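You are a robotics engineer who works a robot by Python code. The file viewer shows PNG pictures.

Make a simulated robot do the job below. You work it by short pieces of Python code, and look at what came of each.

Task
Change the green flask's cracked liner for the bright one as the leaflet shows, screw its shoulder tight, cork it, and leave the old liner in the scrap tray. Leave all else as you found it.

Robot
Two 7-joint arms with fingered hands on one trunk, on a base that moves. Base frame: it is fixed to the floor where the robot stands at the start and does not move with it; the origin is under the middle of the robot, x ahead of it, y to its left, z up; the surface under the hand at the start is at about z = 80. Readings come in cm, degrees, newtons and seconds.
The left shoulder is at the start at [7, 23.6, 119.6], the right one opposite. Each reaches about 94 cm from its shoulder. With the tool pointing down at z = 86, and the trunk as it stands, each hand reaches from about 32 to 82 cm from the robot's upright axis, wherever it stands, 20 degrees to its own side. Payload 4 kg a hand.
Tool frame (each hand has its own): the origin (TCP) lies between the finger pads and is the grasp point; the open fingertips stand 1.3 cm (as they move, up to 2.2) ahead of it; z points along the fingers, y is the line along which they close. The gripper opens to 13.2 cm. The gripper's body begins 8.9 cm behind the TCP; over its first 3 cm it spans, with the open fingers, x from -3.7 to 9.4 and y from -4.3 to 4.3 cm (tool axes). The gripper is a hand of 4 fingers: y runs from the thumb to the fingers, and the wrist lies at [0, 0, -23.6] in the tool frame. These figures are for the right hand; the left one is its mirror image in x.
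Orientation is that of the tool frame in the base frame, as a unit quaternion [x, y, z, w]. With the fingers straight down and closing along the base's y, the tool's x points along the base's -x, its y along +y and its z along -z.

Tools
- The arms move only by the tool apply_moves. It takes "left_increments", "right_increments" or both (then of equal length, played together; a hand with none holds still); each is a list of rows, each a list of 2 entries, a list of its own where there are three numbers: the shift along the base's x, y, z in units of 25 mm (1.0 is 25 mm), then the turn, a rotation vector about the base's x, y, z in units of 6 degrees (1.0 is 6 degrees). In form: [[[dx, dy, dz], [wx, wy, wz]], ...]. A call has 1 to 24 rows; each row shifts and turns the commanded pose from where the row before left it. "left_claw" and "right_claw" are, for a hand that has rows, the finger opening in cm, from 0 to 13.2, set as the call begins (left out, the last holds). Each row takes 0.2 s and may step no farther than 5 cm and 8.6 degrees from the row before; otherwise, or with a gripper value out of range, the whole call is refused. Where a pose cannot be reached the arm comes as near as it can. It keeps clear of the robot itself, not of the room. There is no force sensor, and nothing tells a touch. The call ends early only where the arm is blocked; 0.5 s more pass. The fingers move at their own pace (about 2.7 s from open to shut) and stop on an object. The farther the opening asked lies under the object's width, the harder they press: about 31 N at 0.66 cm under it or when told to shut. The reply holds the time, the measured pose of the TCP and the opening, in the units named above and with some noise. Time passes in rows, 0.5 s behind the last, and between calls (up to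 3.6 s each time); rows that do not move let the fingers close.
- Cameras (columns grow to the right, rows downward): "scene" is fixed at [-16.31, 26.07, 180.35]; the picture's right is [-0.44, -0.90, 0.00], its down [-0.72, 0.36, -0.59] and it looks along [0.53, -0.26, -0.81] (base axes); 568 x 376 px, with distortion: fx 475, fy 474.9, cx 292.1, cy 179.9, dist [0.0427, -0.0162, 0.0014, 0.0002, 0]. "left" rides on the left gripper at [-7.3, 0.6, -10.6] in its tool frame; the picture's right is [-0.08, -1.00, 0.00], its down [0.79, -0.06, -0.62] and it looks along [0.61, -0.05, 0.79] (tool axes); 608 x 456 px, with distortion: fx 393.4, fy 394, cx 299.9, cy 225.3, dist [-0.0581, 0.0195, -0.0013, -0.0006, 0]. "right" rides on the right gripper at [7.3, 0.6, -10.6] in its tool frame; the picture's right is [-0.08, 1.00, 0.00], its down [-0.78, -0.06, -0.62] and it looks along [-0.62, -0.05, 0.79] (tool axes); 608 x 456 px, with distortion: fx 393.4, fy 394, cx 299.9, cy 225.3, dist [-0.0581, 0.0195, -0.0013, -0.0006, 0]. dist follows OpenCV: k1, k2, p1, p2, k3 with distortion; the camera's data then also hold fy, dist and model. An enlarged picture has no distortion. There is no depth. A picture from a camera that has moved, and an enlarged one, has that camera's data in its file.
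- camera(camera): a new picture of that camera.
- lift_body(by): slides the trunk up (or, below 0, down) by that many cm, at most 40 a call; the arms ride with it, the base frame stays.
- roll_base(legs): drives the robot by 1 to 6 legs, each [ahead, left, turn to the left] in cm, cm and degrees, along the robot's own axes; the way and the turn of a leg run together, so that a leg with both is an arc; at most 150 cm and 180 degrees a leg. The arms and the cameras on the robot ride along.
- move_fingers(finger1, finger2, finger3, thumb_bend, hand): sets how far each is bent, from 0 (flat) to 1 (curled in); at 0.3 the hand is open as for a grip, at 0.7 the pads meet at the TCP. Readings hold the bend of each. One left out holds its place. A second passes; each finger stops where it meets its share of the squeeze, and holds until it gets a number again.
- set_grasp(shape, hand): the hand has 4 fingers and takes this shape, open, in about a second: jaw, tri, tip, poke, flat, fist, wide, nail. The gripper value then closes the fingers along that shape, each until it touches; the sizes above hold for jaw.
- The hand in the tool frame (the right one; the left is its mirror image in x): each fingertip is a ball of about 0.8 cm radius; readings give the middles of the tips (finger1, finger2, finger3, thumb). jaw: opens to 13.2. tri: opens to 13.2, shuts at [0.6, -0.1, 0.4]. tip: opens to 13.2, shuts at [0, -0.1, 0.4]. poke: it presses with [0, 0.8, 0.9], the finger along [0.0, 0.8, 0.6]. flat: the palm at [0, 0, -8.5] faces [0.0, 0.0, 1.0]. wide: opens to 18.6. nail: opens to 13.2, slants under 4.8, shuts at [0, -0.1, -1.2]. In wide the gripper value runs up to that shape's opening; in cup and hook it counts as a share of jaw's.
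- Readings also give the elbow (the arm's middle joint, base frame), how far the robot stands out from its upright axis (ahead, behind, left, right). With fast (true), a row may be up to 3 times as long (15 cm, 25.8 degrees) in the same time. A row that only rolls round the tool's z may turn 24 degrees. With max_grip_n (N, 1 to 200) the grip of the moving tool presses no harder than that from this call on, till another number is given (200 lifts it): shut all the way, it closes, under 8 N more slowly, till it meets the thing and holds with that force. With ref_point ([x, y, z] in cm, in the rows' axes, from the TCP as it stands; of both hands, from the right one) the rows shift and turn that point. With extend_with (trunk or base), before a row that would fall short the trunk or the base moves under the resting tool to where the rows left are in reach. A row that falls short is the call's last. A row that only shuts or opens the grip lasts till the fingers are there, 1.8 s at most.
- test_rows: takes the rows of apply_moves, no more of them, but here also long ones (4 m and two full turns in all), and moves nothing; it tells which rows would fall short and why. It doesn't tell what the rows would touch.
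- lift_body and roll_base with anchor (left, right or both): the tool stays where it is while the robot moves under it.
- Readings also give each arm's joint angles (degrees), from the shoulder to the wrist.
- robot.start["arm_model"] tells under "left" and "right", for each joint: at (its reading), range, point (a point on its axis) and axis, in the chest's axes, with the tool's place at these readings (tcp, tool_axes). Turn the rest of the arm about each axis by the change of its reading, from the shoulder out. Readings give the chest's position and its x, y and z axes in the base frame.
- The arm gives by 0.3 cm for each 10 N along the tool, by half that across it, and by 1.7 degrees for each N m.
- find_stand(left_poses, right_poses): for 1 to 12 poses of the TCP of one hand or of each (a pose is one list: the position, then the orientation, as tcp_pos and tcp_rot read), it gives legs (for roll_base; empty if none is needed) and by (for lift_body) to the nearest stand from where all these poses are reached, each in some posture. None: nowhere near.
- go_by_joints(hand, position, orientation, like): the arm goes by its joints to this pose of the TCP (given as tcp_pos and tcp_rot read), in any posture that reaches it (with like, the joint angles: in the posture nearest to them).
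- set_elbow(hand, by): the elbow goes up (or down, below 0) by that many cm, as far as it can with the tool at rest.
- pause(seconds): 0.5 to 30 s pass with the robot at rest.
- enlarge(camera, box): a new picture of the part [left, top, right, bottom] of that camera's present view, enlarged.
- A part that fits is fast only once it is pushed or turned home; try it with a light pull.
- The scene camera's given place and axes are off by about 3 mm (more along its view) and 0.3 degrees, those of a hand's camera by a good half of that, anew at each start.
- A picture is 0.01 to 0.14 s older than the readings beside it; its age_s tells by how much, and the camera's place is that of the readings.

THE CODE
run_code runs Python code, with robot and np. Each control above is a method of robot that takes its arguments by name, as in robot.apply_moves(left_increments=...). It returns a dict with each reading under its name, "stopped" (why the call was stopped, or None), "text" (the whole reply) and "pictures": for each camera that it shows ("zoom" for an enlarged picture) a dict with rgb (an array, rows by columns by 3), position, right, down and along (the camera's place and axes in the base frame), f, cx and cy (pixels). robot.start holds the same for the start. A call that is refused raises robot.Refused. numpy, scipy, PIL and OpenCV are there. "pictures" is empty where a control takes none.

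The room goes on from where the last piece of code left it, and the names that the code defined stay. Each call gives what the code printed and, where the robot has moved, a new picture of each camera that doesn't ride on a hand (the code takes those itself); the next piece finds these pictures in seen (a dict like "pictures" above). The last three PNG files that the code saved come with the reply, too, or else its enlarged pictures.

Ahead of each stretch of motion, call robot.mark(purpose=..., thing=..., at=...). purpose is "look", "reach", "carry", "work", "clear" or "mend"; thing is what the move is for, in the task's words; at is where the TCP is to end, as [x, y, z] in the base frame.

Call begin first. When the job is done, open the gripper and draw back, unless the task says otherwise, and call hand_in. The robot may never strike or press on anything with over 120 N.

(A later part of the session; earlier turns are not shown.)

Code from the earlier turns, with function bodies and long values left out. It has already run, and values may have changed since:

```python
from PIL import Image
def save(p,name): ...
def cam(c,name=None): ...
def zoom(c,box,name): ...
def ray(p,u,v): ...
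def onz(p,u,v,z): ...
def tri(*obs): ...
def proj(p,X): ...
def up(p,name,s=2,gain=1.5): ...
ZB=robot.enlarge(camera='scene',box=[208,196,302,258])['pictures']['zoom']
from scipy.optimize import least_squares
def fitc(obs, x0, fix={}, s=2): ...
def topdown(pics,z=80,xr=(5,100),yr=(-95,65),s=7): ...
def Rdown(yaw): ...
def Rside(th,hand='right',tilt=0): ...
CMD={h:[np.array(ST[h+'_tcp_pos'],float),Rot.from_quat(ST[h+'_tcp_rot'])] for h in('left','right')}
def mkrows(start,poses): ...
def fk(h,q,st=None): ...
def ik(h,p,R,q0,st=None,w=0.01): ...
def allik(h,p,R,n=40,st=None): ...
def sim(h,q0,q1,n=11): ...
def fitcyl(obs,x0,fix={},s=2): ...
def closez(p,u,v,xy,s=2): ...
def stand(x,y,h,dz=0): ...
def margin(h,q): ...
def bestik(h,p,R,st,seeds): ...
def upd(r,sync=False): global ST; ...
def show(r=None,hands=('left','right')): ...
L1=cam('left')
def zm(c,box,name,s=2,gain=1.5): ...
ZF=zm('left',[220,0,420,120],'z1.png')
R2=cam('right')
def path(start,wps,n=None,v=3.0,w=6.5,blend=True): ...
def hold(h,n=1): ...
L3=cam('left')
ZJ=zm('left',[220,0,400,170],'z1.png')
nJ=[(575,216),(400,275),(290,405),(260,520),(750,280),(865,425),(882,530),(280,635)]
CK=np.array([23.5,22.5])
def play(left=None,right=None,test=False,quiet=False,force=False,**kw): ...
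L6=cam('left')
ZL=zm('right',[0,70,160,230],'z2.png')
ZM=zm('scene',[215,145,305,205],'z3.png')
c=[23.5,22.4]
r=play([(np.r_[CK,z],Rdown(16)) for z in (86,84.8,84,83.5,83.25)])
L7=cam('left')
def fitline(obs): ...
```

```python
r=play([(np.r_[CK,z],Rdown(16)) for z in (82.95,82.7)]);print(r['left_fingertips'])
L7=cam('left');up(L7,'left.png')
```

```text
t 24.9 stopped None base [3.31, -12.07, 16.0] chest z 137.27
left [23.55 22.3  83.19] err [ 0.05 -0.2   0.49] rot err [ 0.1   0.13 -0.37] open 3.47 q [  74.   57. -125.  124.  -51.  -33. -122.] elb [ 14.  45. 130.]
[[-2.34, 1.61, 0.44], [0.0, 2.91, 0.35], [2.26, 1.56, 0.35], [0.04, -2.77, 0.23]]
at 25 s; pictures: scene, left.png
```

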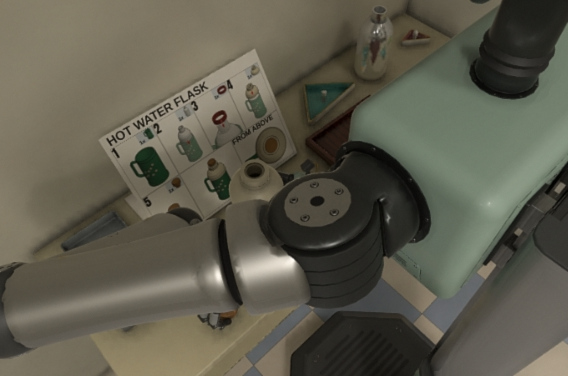

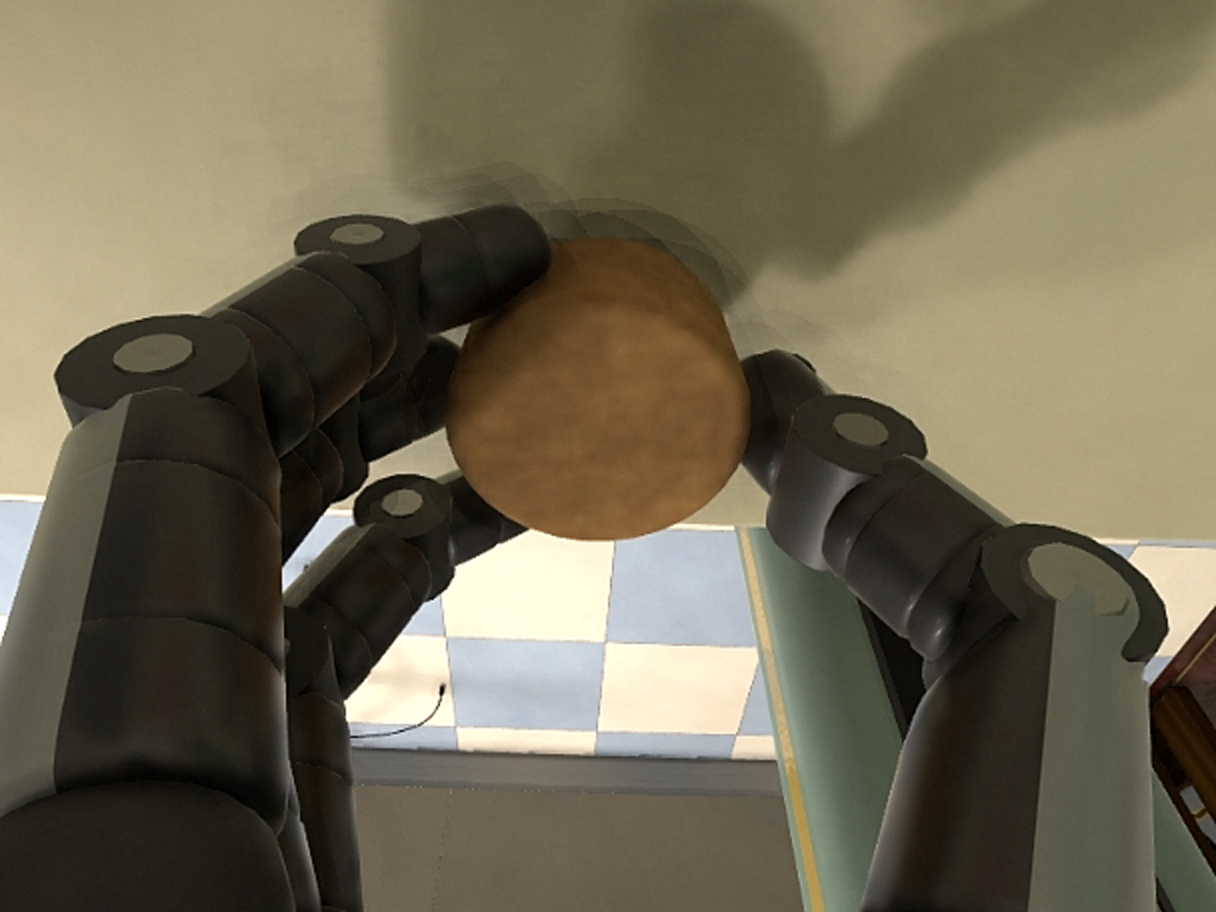

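```python
TZ=79.95
FX=np.array([39.27,7.62])
robot.mark(purpose='clear',thing='cork',at=[*CK,88])
r=play([(np.r_[CK,z],Rdown(16)) for z in (83.1,83.2,83.2)],left_claw=9.0,quiet=True)
print(r['left_opening'])
L8=cam('left')
Y0=-55
pl=path(CMD['left'],[([*CK,87.5],Rdown(16)),([26,23.5,94],Rdown(12)),([31,21,102],Rdown(-5)),([35,15,108],Rdown(-30)),([*FX,108],Rdown(Y0))],v=3.5,w=7)
print(len(pl))
robot.mark(purpose='reach',thing='shoulder',at=[*FX,102.5])
r=play(pl)
L9=cam('left');up(L9,'left.png');up(L8,'z1.png',1)
print(r['text'])
```

```text
4.97
16
t 30.3 stopped None base [3.31, -12.07, 16.0] chest z 137.63
left [ 39.29   7.4  107.96] err [ 0.02 -0.22 -0.04] rot err [ 0.    0.   -0.03] open 9.11 q [ 111.   24. -110.  126.  -70.    9. -152.] elb [ 30.  33. 149.]
time: 30.3
left_tcp_pos: [39.29, 7.4, 107.96]
left_tcp_rot: [0.462, 0.887, 0.0, 0.0]
left_opening: 9.11
left_shape: jaw
left_bend: [0.43, 0.42, 0.43, 0.42]
left_fingertips: [[-2.31, 5.28, 0.51], [-0.02, 5.45, 0.62], [2.3, 5.22, 0.53], [0.02, -5.52, 0.41]]
left_joint angles: [111.0, 24.5, -110.1, 125.6, -70.1, 8.9, -152.0]
left_elbow: [29.55, 32.79, 148.59]
right_tcp_pos: [39.37, 7.32, 90.52]
right_tcp_rot: [0.523, 0.479, 0.519, -0.478]
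right_opening: 10.28
right_shape: jaw
right_bend: [0.39, 0.39, 0.39, 0.39]
right_fingertips: [[2.34, 5.97, 0.48], [-0.06, 5.96, 0.54], [-2.37, 6.01, 0.68], [0.01, -5.97, 0.36]]
right_joint angles: [7.7, 32.1, -62.1, 91.4, -4.3, 25.5, 109.6]
right_elbow: [26.47, -46.23, 107.11]
left joints allow a turn about the tool's z of: [20.0, -320.0]
trunk travel left (down, up): [-85.5, 8.5]
robot x, y, heading: [3.31, -12.07, 16.0]
stands out: [47.9, 28.8, 42.4, 48.0]
chest position: [3.44, -11.64, 137.63]
chest axes: [[0.9603, 0.2788, -0.0027], [-0.2788, 0.9603, 0.0], [0.0026, 0.0007, 1.0]]
at 30 s; pictures: scene, left.png, z1.png
```

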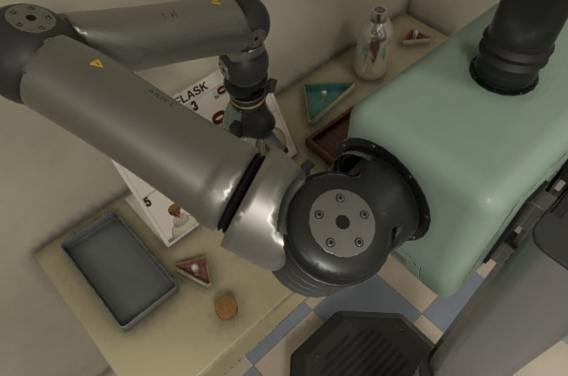

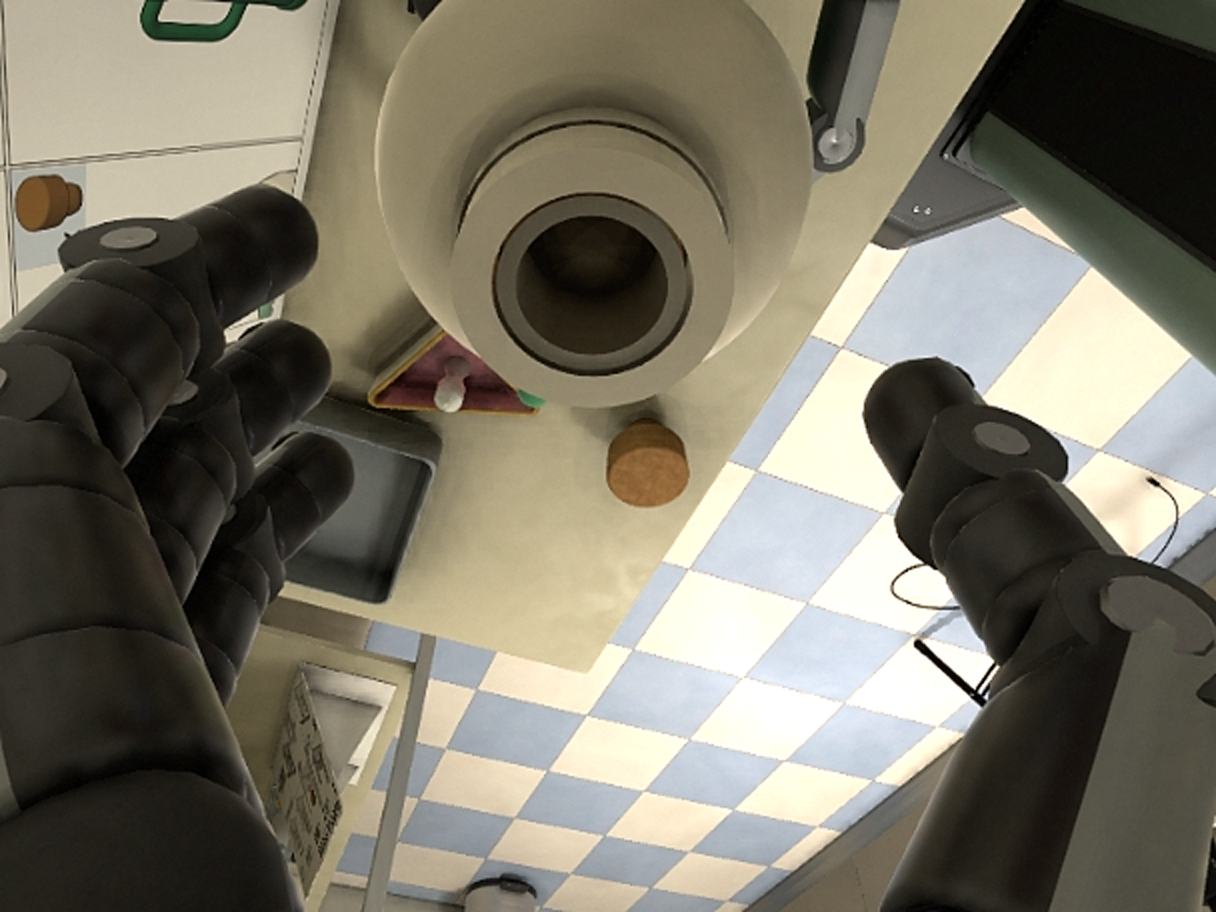

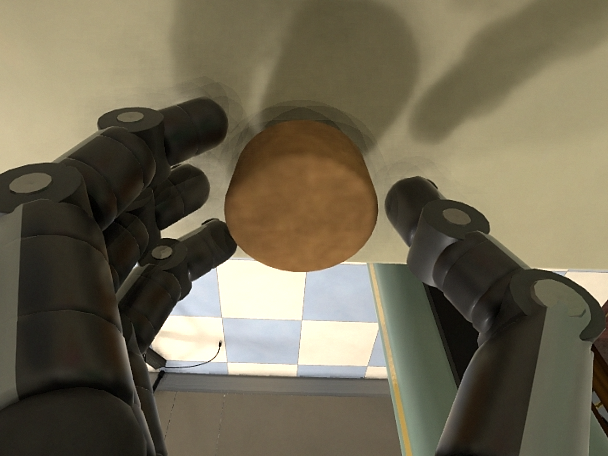

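```python
n9=[(452,275),(590,131),(735,270),(590,408),(480,360),(700,362),(490,180),(700,180)]
print(fitc([(L9,n9)],[39.3,7.6,103.3,3],{'z':103.3}),fitc([(L9,n9)],[39.3,7.6,103.3,3],{'r':2.96}))
print(fitc([(L9,n9),(ZJ,nJ)],[39.3,7.6,103.3,3]))
print('hole',fitc([(L9,[(492,283),(593,194),(693,283),(593,376)])],[39.3,7.6,103.3,3],{'z':103.3}),'in',fitc([(L9,[(516,283),(593,215),(668,283),(592,354)])],[39.3,7.6,103.3,3],{'z':103.1}))
print('cork',fitc([(L9,[(607,468),(690,466),(648,507)])],[23,22,84,2.3],{'z':84.05}))
print('tray',[onz(L9,u/2,v/2,82.6) for u,v in [(440,462),(385,603)]], 'corner',onz(L9,590/2,670/2,79.7))
```

```text
(array([ 39.21,   7.88, 103.3 ,   3.1 ]), np.float64(0.074)) (array([ 39.42,   7.6 , 104.  ,   2.96]), np.float64(0.071))
(array([ 39.41,   7.63, 103.94,   2.95]), np.float64(0.061))
hole (array([ 39.14,   7.98, 103.3 ,   2.14]), np.float64(0.009)) in (array([ 39.13,   8.  , 103.1 ,   1.64]), np.float64(0.0))
cork (array([23.46, 22.54, 84.05,  2.44]), np.float64(0.0))
tray [array([32.74, 30.45, 82.6 ]), array([28.99, 43.6 , 82.6 ])] corner [10.86 43.53 79.7 ]
at 30 s; pictures: none, as the robot has not moved
```

```python
FX=np.array([39.3,7.72]);ZS=102.9
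robot.mark(purpose='reach',thing='shoulder',at=[*FX,ZS])
r=play(path(CMD['left'],[([*FX,ZS],Rdown(Y0))],n=5),left_claw=8.2,quiet=True)
r=play(hold('left'),left_claw=0);print(r['left_fingertips'])
L10=cam('left');R10=cam('right');SH_IN=np.array(r['left_tcp_pos'])
robot.mark(purpose='work',thing='shoulder',at=[*FX,ZS+.1])
r=play([(np.r_[FX,ZS+a/360*.4],Rdown(Y0+a)) for a in (4,10,18,28,39,50,60)]);show(r,['right']);print(r['left_fingertips'])
L11=cam('left');R11=cam('right')
Image.fromarray(np.vstack([np.hstack([L10['rgb'],L11['rgb']]),np.hstack([R10['rgb'],R11['rgb']])]).astype(np.uint8)).save('z1.png')
def skirt(p):
    im=np.asarray(p['rgb']).astype(float);g=im[...,1]-im[...,0];o=[]
    for u in (200,300,400):
        col=g[:200,u-3:u+4].mean(1);i=np.argmax(col>6);o.append((u,i-1+(6-col[i-1])/(col[i]-col[i-1])))
    return np.array([fitc([(p,[uv])],[39.25,7.7,96,5.8],{'x':39.25,'y':7.7,'r':5.75},s=1)[0][2] for uv in o]),np.round([v for u,v in o],1)
print(skirt(R10),skirt(R11))
```

```text
t 34.4 stopped None base [3.31, -12.07, 16.0] chest z 137.63
left [ 39.1    7.62 102.8 ] err [-0.2 -0.1 -0.1] rot err [ 0.05  0.1  -0.03] open 4.81 q [ 105.   24. -114.  124.  -68.    2. -154.] elb [ 31.  33. 145.]
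[[-2.27, 3.0, 0.49], [0.04, 3.67, 0.42], [2.34, 2.75, 0.47], [-0.06, -3.34, 0.3]]
t 36.3 stopped None base [3.31, -12.07, 16.0] chest z 137.47
left [ 39.17   7.47 103.  ] err [-0.13 -0.25  0.03] rot err [ 0.1   0.23 -0.07] open 4.71 q [ 105.   24. -114.  123.  -68.    2.  -94.] elb [ 31.  33. 145.]
t 36.3 stopped None base [3.31, -12.07, 16.0] chest z 137.47
right [39.37  7.36 90.52] err [ 0.11  0.12 -0.02] rot err [-0.22  0.12  0.41] open 10.28 q [  8.  32. -62.  92.  -4.  25. 110.] elb [ 27. -46. 107.]
[[-2.28, 2.73, 0.47], [0.07, 3.55, 0.53], [2.23, 2.64, 0.39], [-0.06, -3.34, 0.3]]
(array([96.02, 96.02, 96.02]), array([102.1,  94.9,  79.5])) (array([96.18, 96.18, 96.18]), array([96.5, 89.4, 74.3]))
at 36 s; pictures: scene, left.png, right.png, z1.png
```

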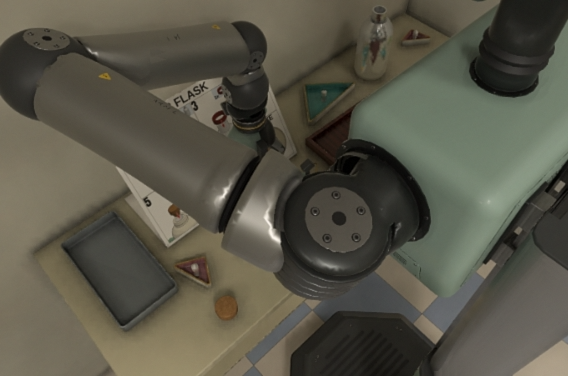

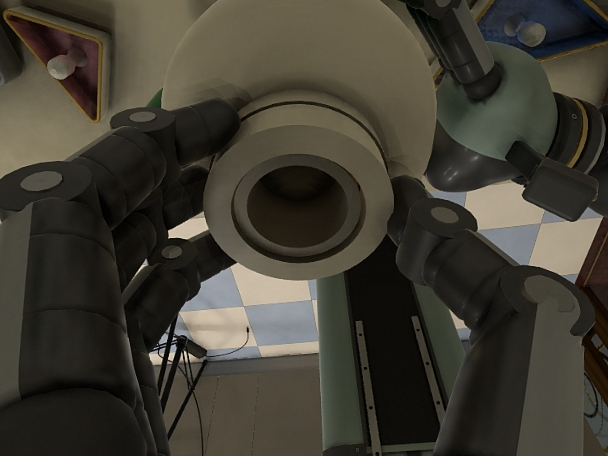

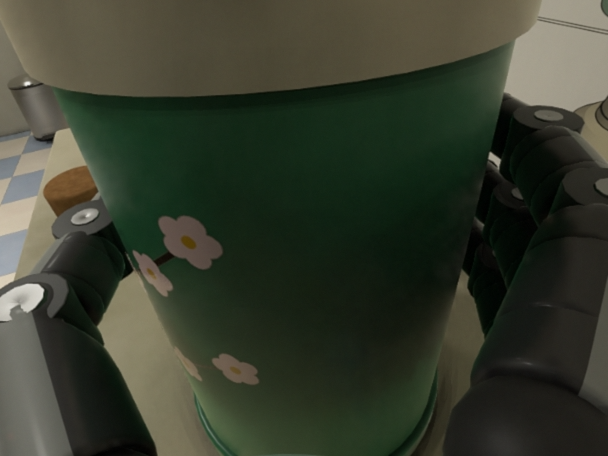

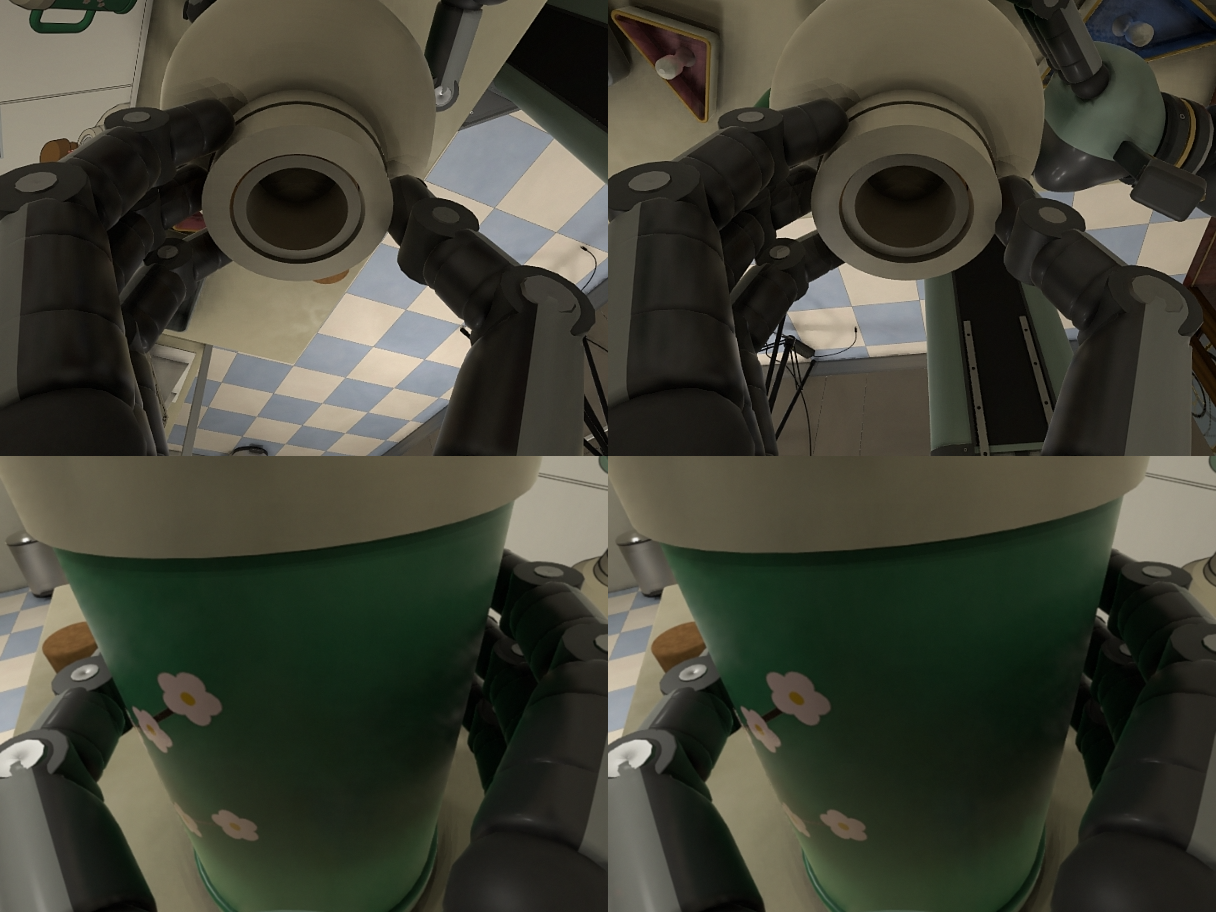

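```python
def turn(a0,a1,zf,step=20):
    n=int(np.ceil(abs(a1-a0)/step))+1;sp=np.ones(n);sp[0]=sp[-1]=.5
    A=a0+(a1-a0)*np.cumsum(sp)/sp.sum()
    return [(np.r_[FX,zf(a)],Rdown(Y0+a)) for a in A]
r=play(turn(60,190,lambda a:ZS+a/360*.6+.12,step=16));show(r,['right']);print(r['left_fingertips'])
L12=cam('left');R12=cam('right');print(skirt(R12))
```

```text
t 38.6 stopped None base [3.31, -12.08, 16.0] chest z 137.52
left [ 39.33   7.71 103.19] err [ 0.03 -0.01 -0.15] rot err [-0.26 -0.02  0.08] open 4.69 q [ 104.   25. -111.  123.  -70.    2.   36.] elb [ 31.  33. 144.]
t 38.6 stopped None base [3.31, -12.08, 16.0] chest z 137.52
right [39.31  7.43 90.53] err [ 0.05  0.19 -0.01] rot err [-0.35 -0.1   0.3 ] open 10.26 q [  8.  32. -62.  92.  -4.  25. 109.] elb [ 26. -46. 107.]
[[-2.28, 2.73, 0.47], [-0.05, 3.48, 0.47], [2.23, 2.64, 0.39], [-0.06, -3.34, 0.3]]
(array([96.13, 96.14, 96.17]), array([87.1, 79.5, 63.7]))
at 39 s; pictures: scene, left.png, right.png
```

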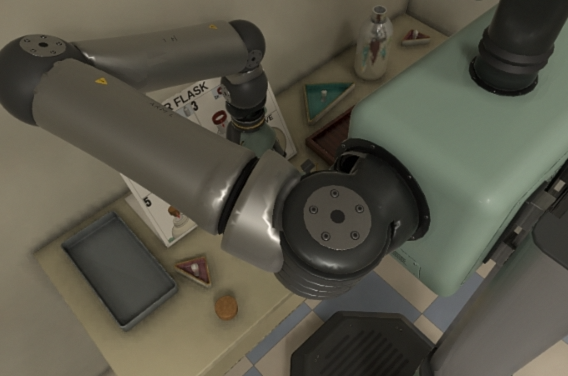

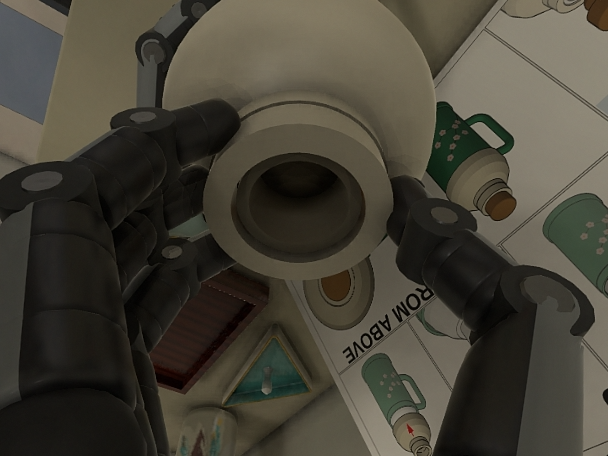

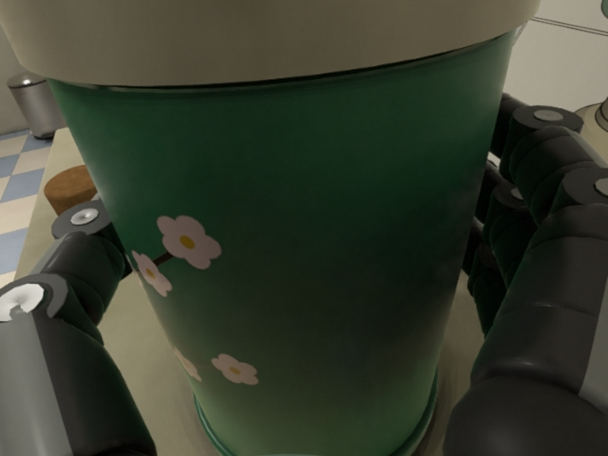

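```python
def skirt(p,ref=None):
    im=np.asarray(p['rgb']).astype(float);o=[]
    for u in (200,300,400):
        col=im[:200,u-3:u+4,0].mean(1);th=col[5:25].mean()*.55;i=np.argmax(col<th);o.append((u,i-1+(th-col[i-1])/(col[i]-col[i-1])))
    return np.array([fitc([(ref or R10,[uv])],[39.25,7.7,96,5.8],{'x':39.25,'y':7.7,'r':5.75},s=1)[0][2] for uv in o]),np.round([v for u,v in o],1)
for p in(R10,R11,R12):print(skirt(p))
r=play(turn(190,315,lambda a:ZS+a/360*.45+.25,step=16));show(r,['right']);print(r['left_fingertips'])
L13=cam('left');R13=cam('right');print(skirt(R13))
```

```text
(array([96.02, 96.03, 96.03]), array([101.7,  94.1,  78.9]))
(array([96.11, 96.11, 96.1 ]), array([95.7, 88.4, 73.4]))
(array([96.27, 96.27, 96.28]), array([84. , 75.7, 60.9]))
t 40.7 stopped None base [3.31, -12.07, 16.0] chest z 137.35
left [ 39.25   7.6  103.38] err [-0.05 -0.12 -0.16] rot err [-0.1  -0.24 -0.07] open 4.67 q [ 102.   25. -109.  124.  -72.    1.  161.] elb [ 31.  33. 144.]
t 40.7 stopped None base [3.31, -12.07, 16.0] chest z 137.35
right [39.24  7.27 90.51] err [-0.02  0.03 -0.03] rot err [-0.22  0.12  0.19] open 10.26 q [  8.  32. -62.  92.  -4.  25. 110.] elb [ 26. -46. 107.]
[[-2.28, 2.73, 0.47], [0.05, 3.6, 0.42], [2.23, 2.64, 0.39], [-0.02, -3.31, 0.31]]
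(array([96.38, 96.38, 96.38]), array([75.3, 67.1, 53. ]))
at 41 s; pictures: scene, left.png, right.png
```

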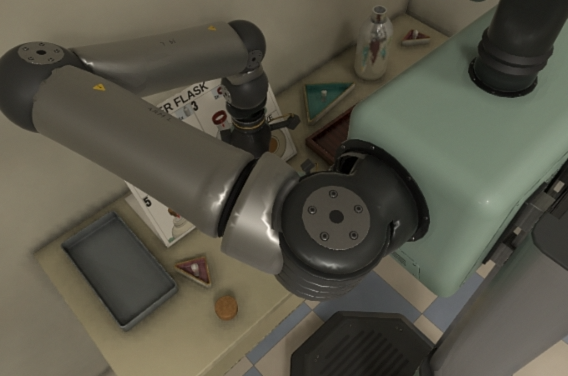

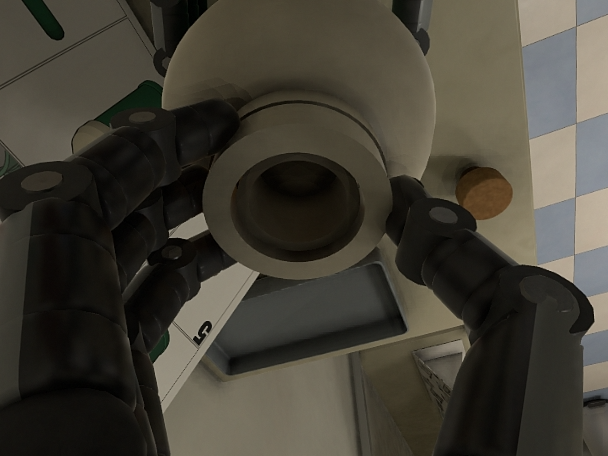

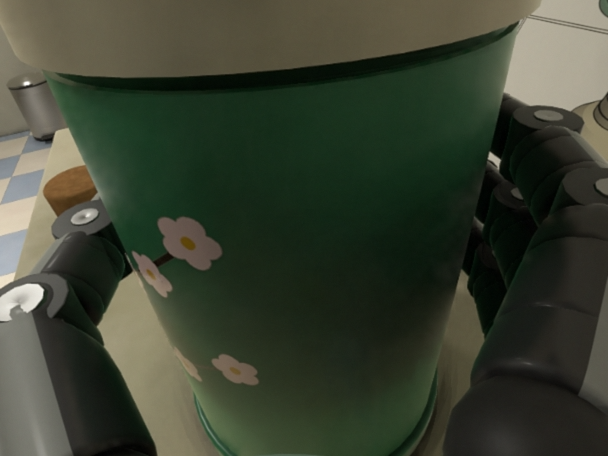

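```python
p0=CMD['left'][0].copy()
r=play([(p0+[0,0,d],CMD['left'][1]) for d in (.2,.35)]);show(r,['right'])
R14=cam('right');print(skirt(R14))
```

```text
t 41.2 stopped None base [3.31, -12.07, 16.0] chest z 137.34
left [ 39.24   7.73 103.47] err [-0.06  0.01 -0.42] rot err [-0.03 -0.32 -0.3 ] open 4.65 q [ 102.   25. -109.  124.  -72.    1.  161.] elb [ 31.  33. 143.]
t 41.2 stopped None base [3.31, -12.07, 16.0] chest z 137.34
right [39.29  7.29 90.73] err [0.03 0.05 0.19] rot err [-0.17  0.06  0.36] open 10.26 q [  8.  32. -62.  92.  -4.  25. 110.] elb [ 26. -46. 107.]
(array([96.37, 96.37, 96.37]), array([76.2, 68.1, 53.7]))
at 41 s; pictures: scene, right.png
```

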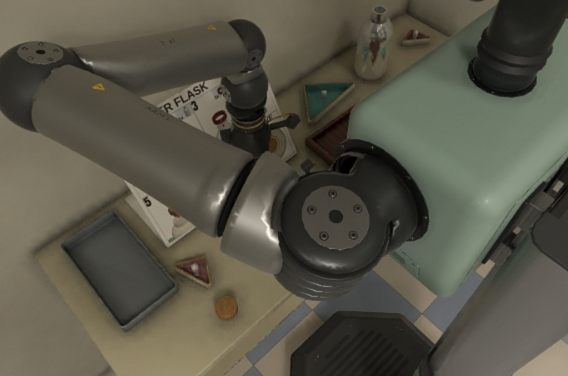

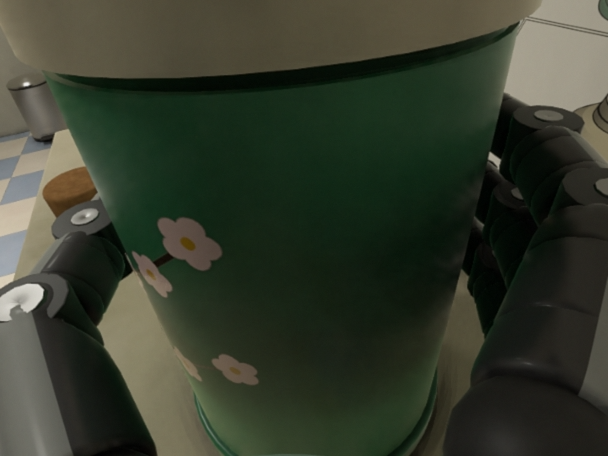

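```python
robot.mark(purpose='work',thing='shoulder',at=[*FX,ZS+.35])
play([(np.r_[FX,ZS+.38],CMD['left'][1])],quiet=True)
r=play(hold('left'),left_claw=8.0,quiet=True);print(r['left_opening'],r['left_fingertips'])
assert r['left_opening']>7
r=play(turn(315,0,lambda a:ZS+.38,step=22),quiet=True)
r=play(hold('left'),left_claw=2.5);print(r['left_fingertips'])
R15=cam('right');print(skirt(R15))
r=play(turn(0,130,lambda a:ZS+.38+a/360*.4+min(a/100,.3),step=16));show(r,['right']);print(r['left_fingertips'])
L16=cam('left');R16=cam('right');print(skirt(R16))
```

```text
8.09 [[-2.31, 4.87, 0.43], [0.03, 4.92, 0.51], [2.27, 4.84, 0.5], [-0.03, -4.85, 0.27]]
t 48.3 stopped None base [3.31, -12.07, 16.0] chest z 137.48
left [ 39.27   7.63 103.16] err [-0.03 -0.09 -0.12] rot err [ 0.31  0.1  -0.18] open 4.82 q [ 119.   16. -130.  125.  -50.    7. -150.] elb [ 31.  28. 152.]
[[-2.26, 3.07, 0.5], [0.04, 3.61, 0.5], [2.27, 2.58, 0.31], [-0.12, -3.38, 0.31]]
(array([96.39, 96.38, 96.38]), array([74.9, 67.3, 53.3]))
t 50.7 stopped None base [3.31, -12.07, 16.0] chest z 137.45
left [ 39.16   7.51 103.57] err [-0.14 -0.21 -0.15] rot err [ 0.04  0.32 -0.11] open 4.66 q [ 111.   21. -120.  124.  -62.    5.  -22.] elb [ 31.  31. 148.]
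t 50.7 stopped None base [3.31, -12.07, 16.0] chest z 137.45
right [39.21  7.41 90.52] err [-0.05  0.17 -0.02] rot err [-0.24 -0.33  0.41] open 10.26 q [  8.  32. -62.  92.  -4.  25. 109.] elb [ 26. -47. 107.]
[[-2.27, 2.84, 0.52], [-0.01, 3.56, 0.57], [2.31, 2.56, 0.39], [-0.12, -3.38, 0.31]]
(array([96.62, 96.63, 96.63]), array([56.4, 47.3, 33.7]))
at 51 s; pictures: scene, left.png, right.png
```

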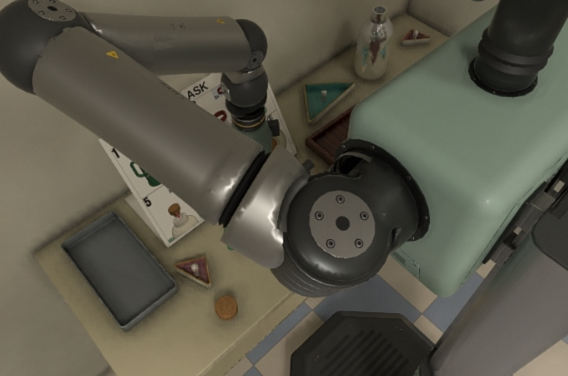

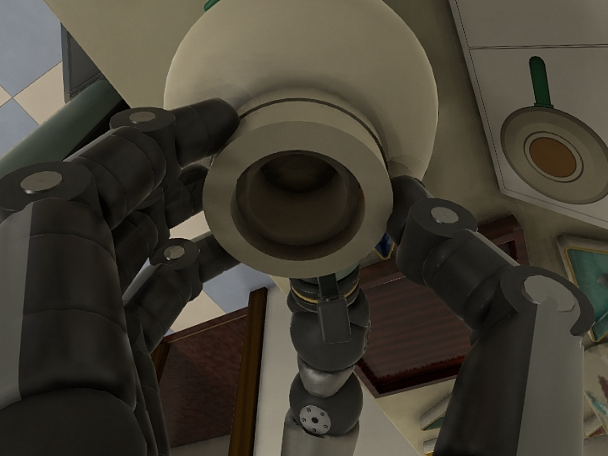

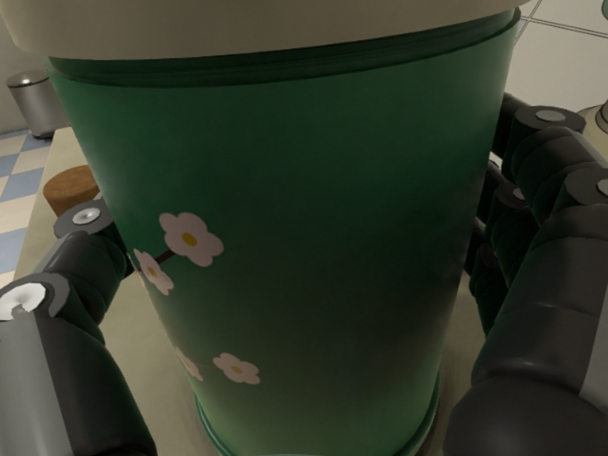

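```python
z0=CMD['left'][0][2]
r=play(turn(130,175,lambda a:z0+(a-130)/45*.35,step=16));show(r,['right']);print(r['left_fingertips'])
L17=cam('left');R17=cam('right');print(skirt(R17))
```

```text
t 51.9 stopped None base [3.31, -12.07, 16.0] chest z 137.74
left [ 39.34   7.67 103.62] err [ 0.04 -0.05 -0.45] rot err [-0.34  0.33  0.1 ] open 4.65 q [ 108.   23. -116.  124.  -65.    4.   22.] elb [ 31.  32. 147.]
t 51.9 stopped None base [3.31, -12.07, 16.0] chest z 137.74
right [39.21  7.41 90.56] err [-0.05  0.17  0.02] rot err [-0.09 -0.74  0.36] open 10.25 q [  8.  32. -62.  92.  -4.  26. 109.] elb [ 26. -46. 107.]
[[-2.27, 2.84, 0.52], [-0.01, 3.56, 0.57], [2.31, 2.56, 0.39], [-0.12, -3.38, 0.31]]
(array([96.66, 96.67, 96.67]), array([53.1, 43.6, 29.9]))
at 52 s; pictures: scene, left.png, right.png
```

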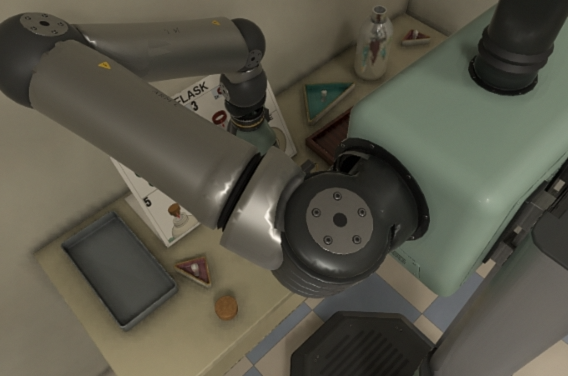

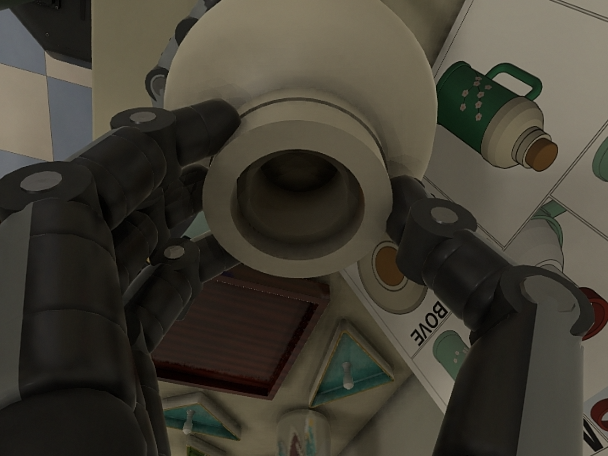

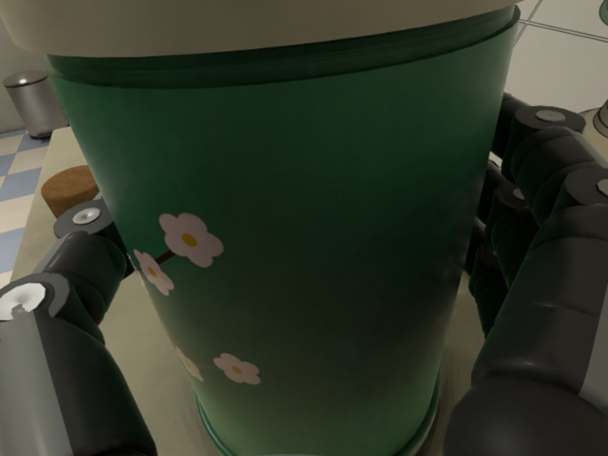

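```python
z0=CMD['left'][0][2]
r=play(turn(175,255,lambda a:z0,step=16));show(r,['right']);print(r['left_fingertips'])
L18=cam('left');R18=cam('right');print(skirt(R18))
```

```text
t 53.6 stopped None base [3.31, -12.07, 16.0] chest z 137.73
left [ 39.26   7.7  103.72] err [-0.04 -0.02 -0.35] rot err [-0.32 -0.17 -0.19] open 4.65 q [ 104.   25. -111.  124.  -70.    2.  101.] elb [ 31.  33. 145.]
t 53.6 stopped None base [3.31, -12.07, 16.0] chest z 137.73
right [39.23  7.4  90.55] err [-0.03  0.16  0.01] rot err [-0.02 -0.46  0.3 ] open 10.26 q [  8.  32. -62.  92.  -4.  26. 109.] elb [ 26. -46. 107.]
[[-2.27, 2.84, 0.52], [-0.01, 3.56, 0.57], [2.31, 2.56, 0.39], [-0.12, -3.38, 0.31]]
(array([96.63, 96.63, 96.63]), array([55.5, 46.8, 33. ]))
at 54 s; pictures: scene, left.png, right.png
```

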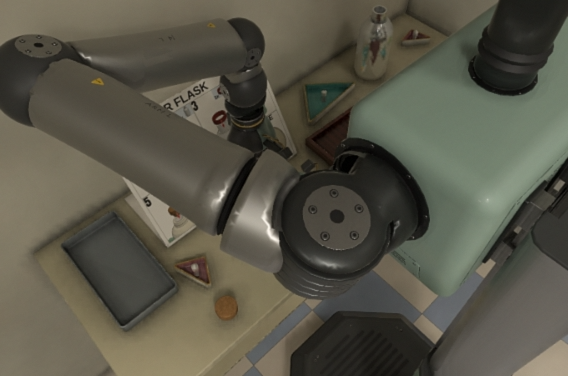

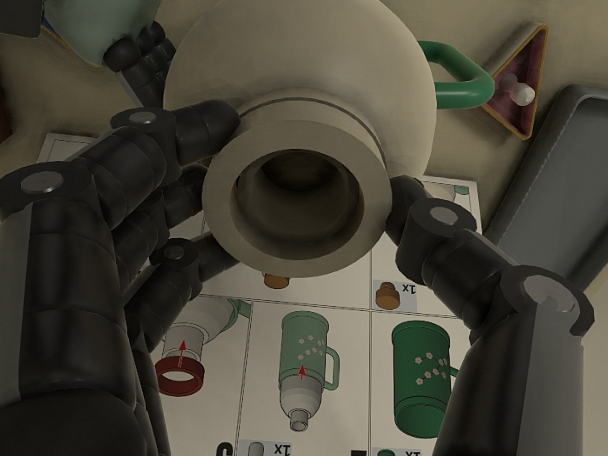

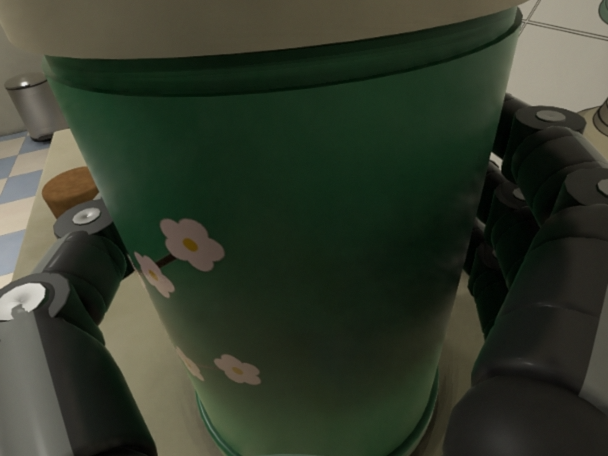

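```python
r=play(turn(255,320,lambda a:z0+(a-255)/360*.4,step=16));show(r,['right']);print(r['left_fingertips'])
L19=cam('left');R19=cam('right');print(skirt(R19))
zm('right',[150,0,450,130],'z1.png')
```

```text
t 55.2 stopped None base [3.31, -12.07, 16.0] chest z 137.84
left [ 39.28   7.69 103.77] err [-0.02 -0.03 -0.38] rot err [ 0.3  -0.5  -0.11] open 4.59 q [ 103.   25. -110.  124.  -72.    1.  166.] elb [ 31.  33. 144.]
t 55.2 stopped None base [3.31, -12.07, 16.0] chest z 137.84
right [39.11  7.36 90.54] err [-0.15  0.12  0.  ] rot err [0.01 0.23 0.07] open 10.26 q [  8.  32. -62.  91.  -4.  26. 110.] elb [ 26. -46. 107.]
[[-2.27, 2.84, 0.52], [-0.01, 3.56, 0.57], [2.26, 2.47, 0.43], [0.0, -3.31, 0.31]]
(array([96.72, 96.71, 96.71]), array([48.3, 39.9, 27.2]))
at 55 s; pictures: scene, left.png, right.png, z1.png
```

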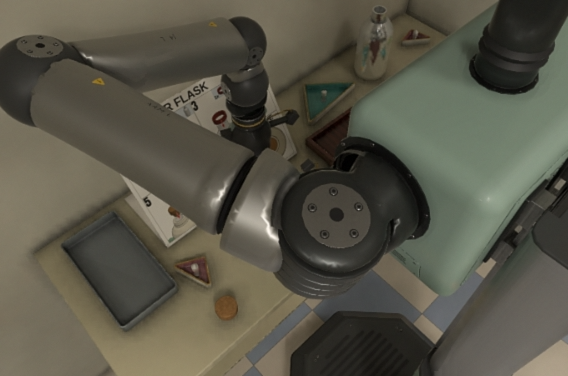

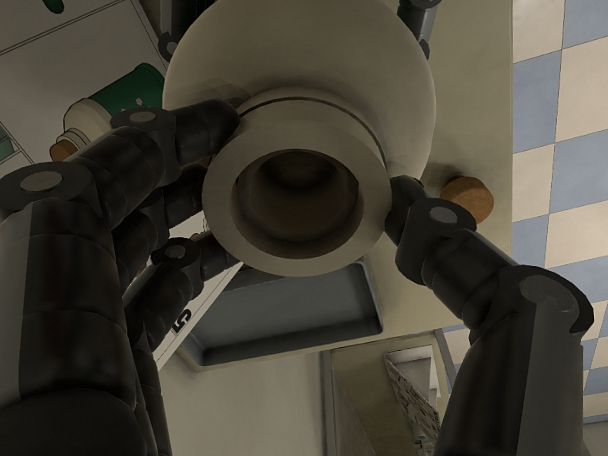

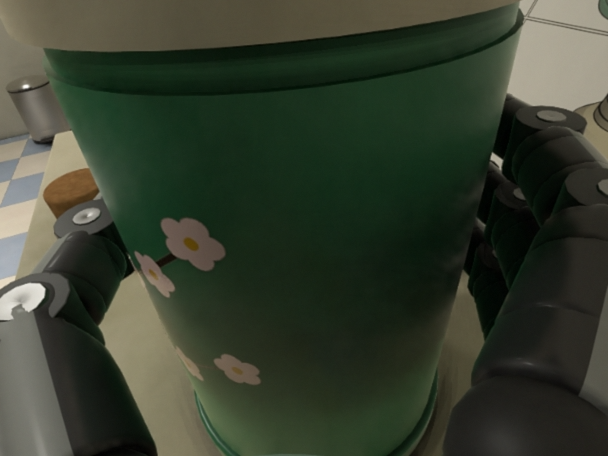

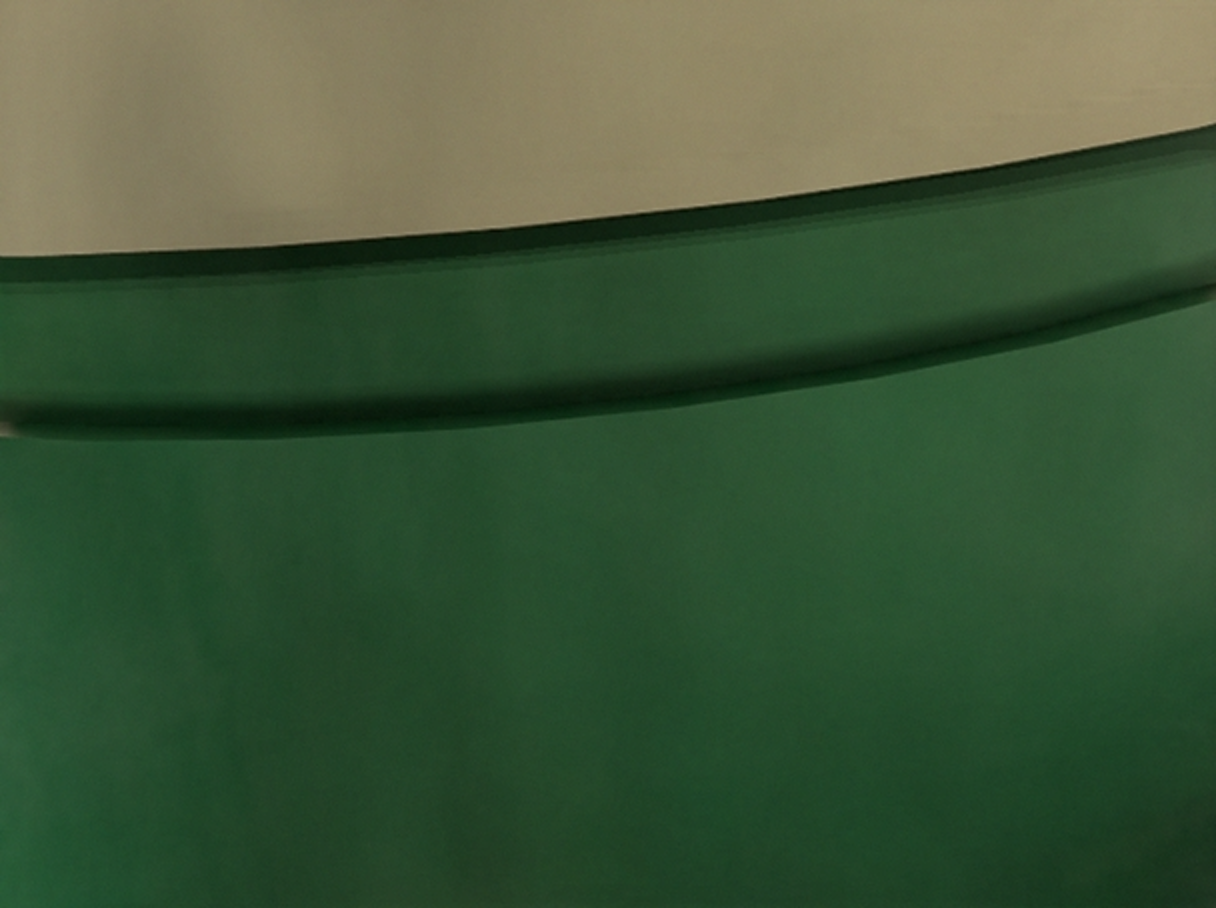

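```python
play([(np.r_[FX,ZS+.72],CMD['left'][1])],quiet=True)
r=play(hold('left'),left_claw=8.0,quiet=True);assert r['left_opening']>7
r=play(turn(320,0,lambda a:ZS+.72,step=22),quiet=True)
r=play(hold('left'),left_claw=2.5);print(r['left_fingertips'])
R20=cam('right');print(skirt(R20));G3=np.array(r['left_tcp_pos'])
r=play(turn(0,120,lambda a:ZS+.72+a/360*.4+min(a/100,.4),step=16));show(r,['right']);print(r['left_fingertips'])
L21=cam('left');R21=cam('right');print(skirt(R21))
```

```text
t 62.5 stopped None base [3.31, -12.07, 16.0] chest z 137.34
left [ 39.18   7.58 103.68] err [-0.12 -0.14  0.06] rot err [ 0.15  0.05 -0.03] open 4.76 q [ 120.   15. -130.  125.  -49.    8. -149.] elb [ 31.  28. 153.]
[[-2.29, 2.98, 0.45], [-0.02, 3.58, 0.46], [2.24, 2.57, 0.39], [-0.02, -3.42, 0.33]]
(array([96.77, 96.76, 96.75]), array([44.3, 35.6, 23.2]))
t 64.7 stopped None base [3.31, -12.07, 16.0] chest z 137.37
left [ 39.28   7.57 103.83] err [-0.02 -0.15 -0.32] rot err [-0.25  0.39 -0.07] open 4.72 q [ 113.   21. -121.  124.  -59.    6.  -32.] elb [ 31.  31. 149.]
t 64.7 stopped None base [3.31, -12.07, 16.0] chest z 137.37
right [39.09  7.38 90.56] err [-0.17  0.14  0.02] rot err [-0.24 -0.33  0.19] open 10.26 q [  8.  32. -62.  92.  -4.  25. 109.] elb [ 26. -47. 107.]
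[[-2.25, 2.82, 0.48], [0.0, 3.52, 0.54], [2.38, 2.44, 0.42], [-0.02, -3.42, 0.33]]
(array([95.08, 96.96, 95.26]), array([26.9, 17.8,  7. ]))
at 65 s; pictures: scene, left.png, right.png
```

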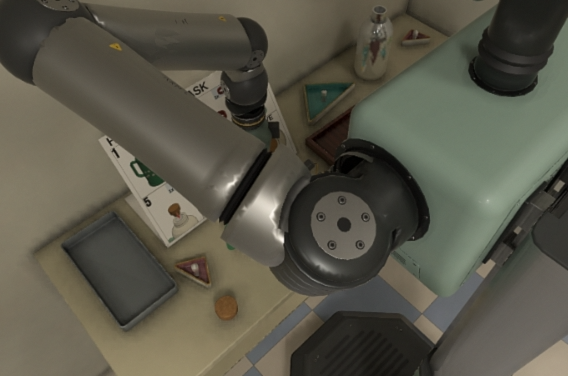

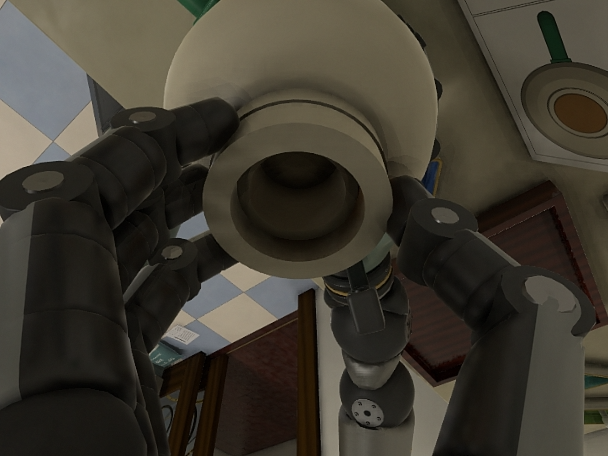

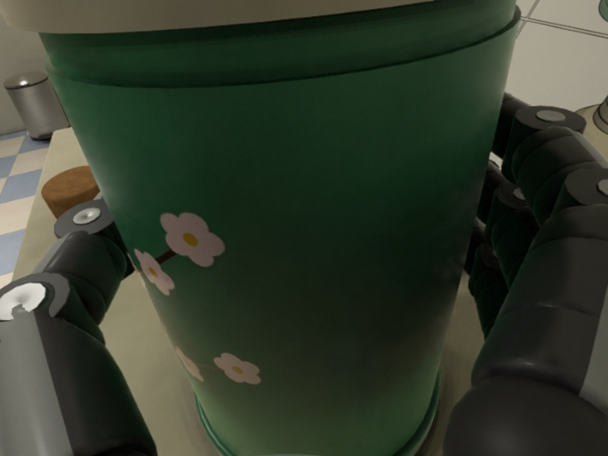

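```python
r=play(turn(120,290,lambda a:ZS+.72+a/360*.4+.42,step=18));show(r,['right']);print(r['left_fingertips'])
L22=cam('left');R22=cam('right')
```

```text
t 67.3 stopped None base [3.31, -12.07, 16.0] chest z 137.76
left [ 39.19   7.66 104.31] err [-0.11 -0.06 -0.05] rot err [0.1  0.05 0.03] open 4.66 q [ 106.   24. -113.  124.  -68.    4.  137.] elb [ 31.  33. 146.]
t 67.3 stopped None base [3.31, -12.07, 16.0] chest z 137.76
right [39.12  7.33 90.49] err [-0.14  0.09 -0.05] rot err [-0.22  0.24 -0.16] open 10.25 q [  8.  32. -62.  91.  -4.  26. 109.] elb [ 26. -46. 107.]
[[-2.25, 2.82, 0.48], [0.02, 3.6, 0.49], [2.34, 2.54, 0.53], [-0.02, -3.42, 0.33]]
at 67 s; pictures: scene, left.png, right.png
```

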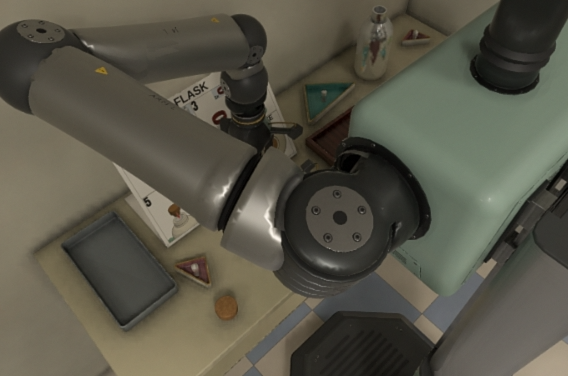

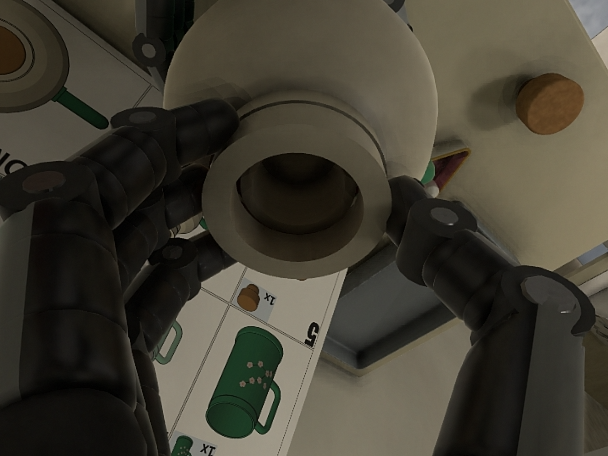

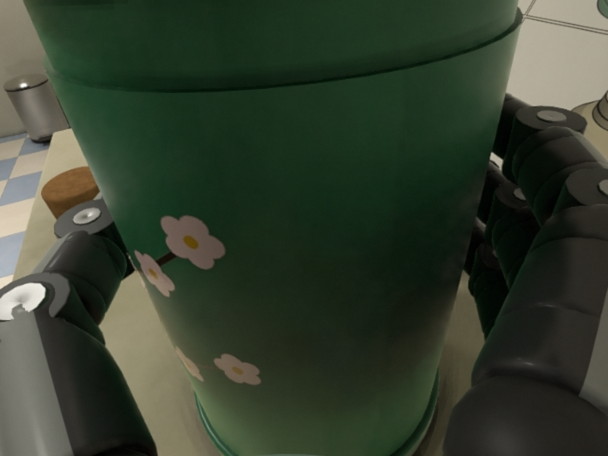

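```python
YS=Y0+290
robot.mark(purpose='carry',thing='shoulder',at=[*FX,112])
r=play([(np.r_[FX,z],Rdown(YS)) for z in (104.9,105.8,107.2,108.8,110.4,111.6,112.2)]);show(r,['right']);print(r['left_fingertips'])
L23=cam('left');R23=cam('right');up(L23,'left.png')
SHP=np.array([22.0,36.5])
for wps in ([([36,22,112],Rdown(YS)),([30,32,102],Rdown(YS)),([*SHP,92],Rdown(YS)),([*SHP,87.0],Rdown(YS))],):
    play(path(CMD['left'],wps,v=3.5),test=True)
```

```text
t 69.1 stopped None base [3.31, -12.07, 16.0] chest z 137.56
left [ 39.2    7.57 112.16] err [-0.1  -0.15 -0.04] rot err [-0.    0.26 -0.13] open 4.65 q [ 119.   25. -110.  127.  -69.   17.  139.] elb [ 28.  32. 153.]
t 69.1 stopped None base [3.31, -12.07, 16.0] chest z 137.56
right [39.12  7.33 90.5 ] err [-0.14  0.09 -0.04] rot err [-0.11  0.12 -0.16] open 10.25 q [  7.  32. -62.  92.  -4.  25. 110.] elb [ 26. -46. 107.]
[[-2.25, 2.82, 0.48], [0.02, 3.6, 0.49], [2.34, 2.54, 0.53], [-0.02, -3.42, 0.33]]
every row is in reach
at 69 s; pictures: scene, right.png, left.png
```

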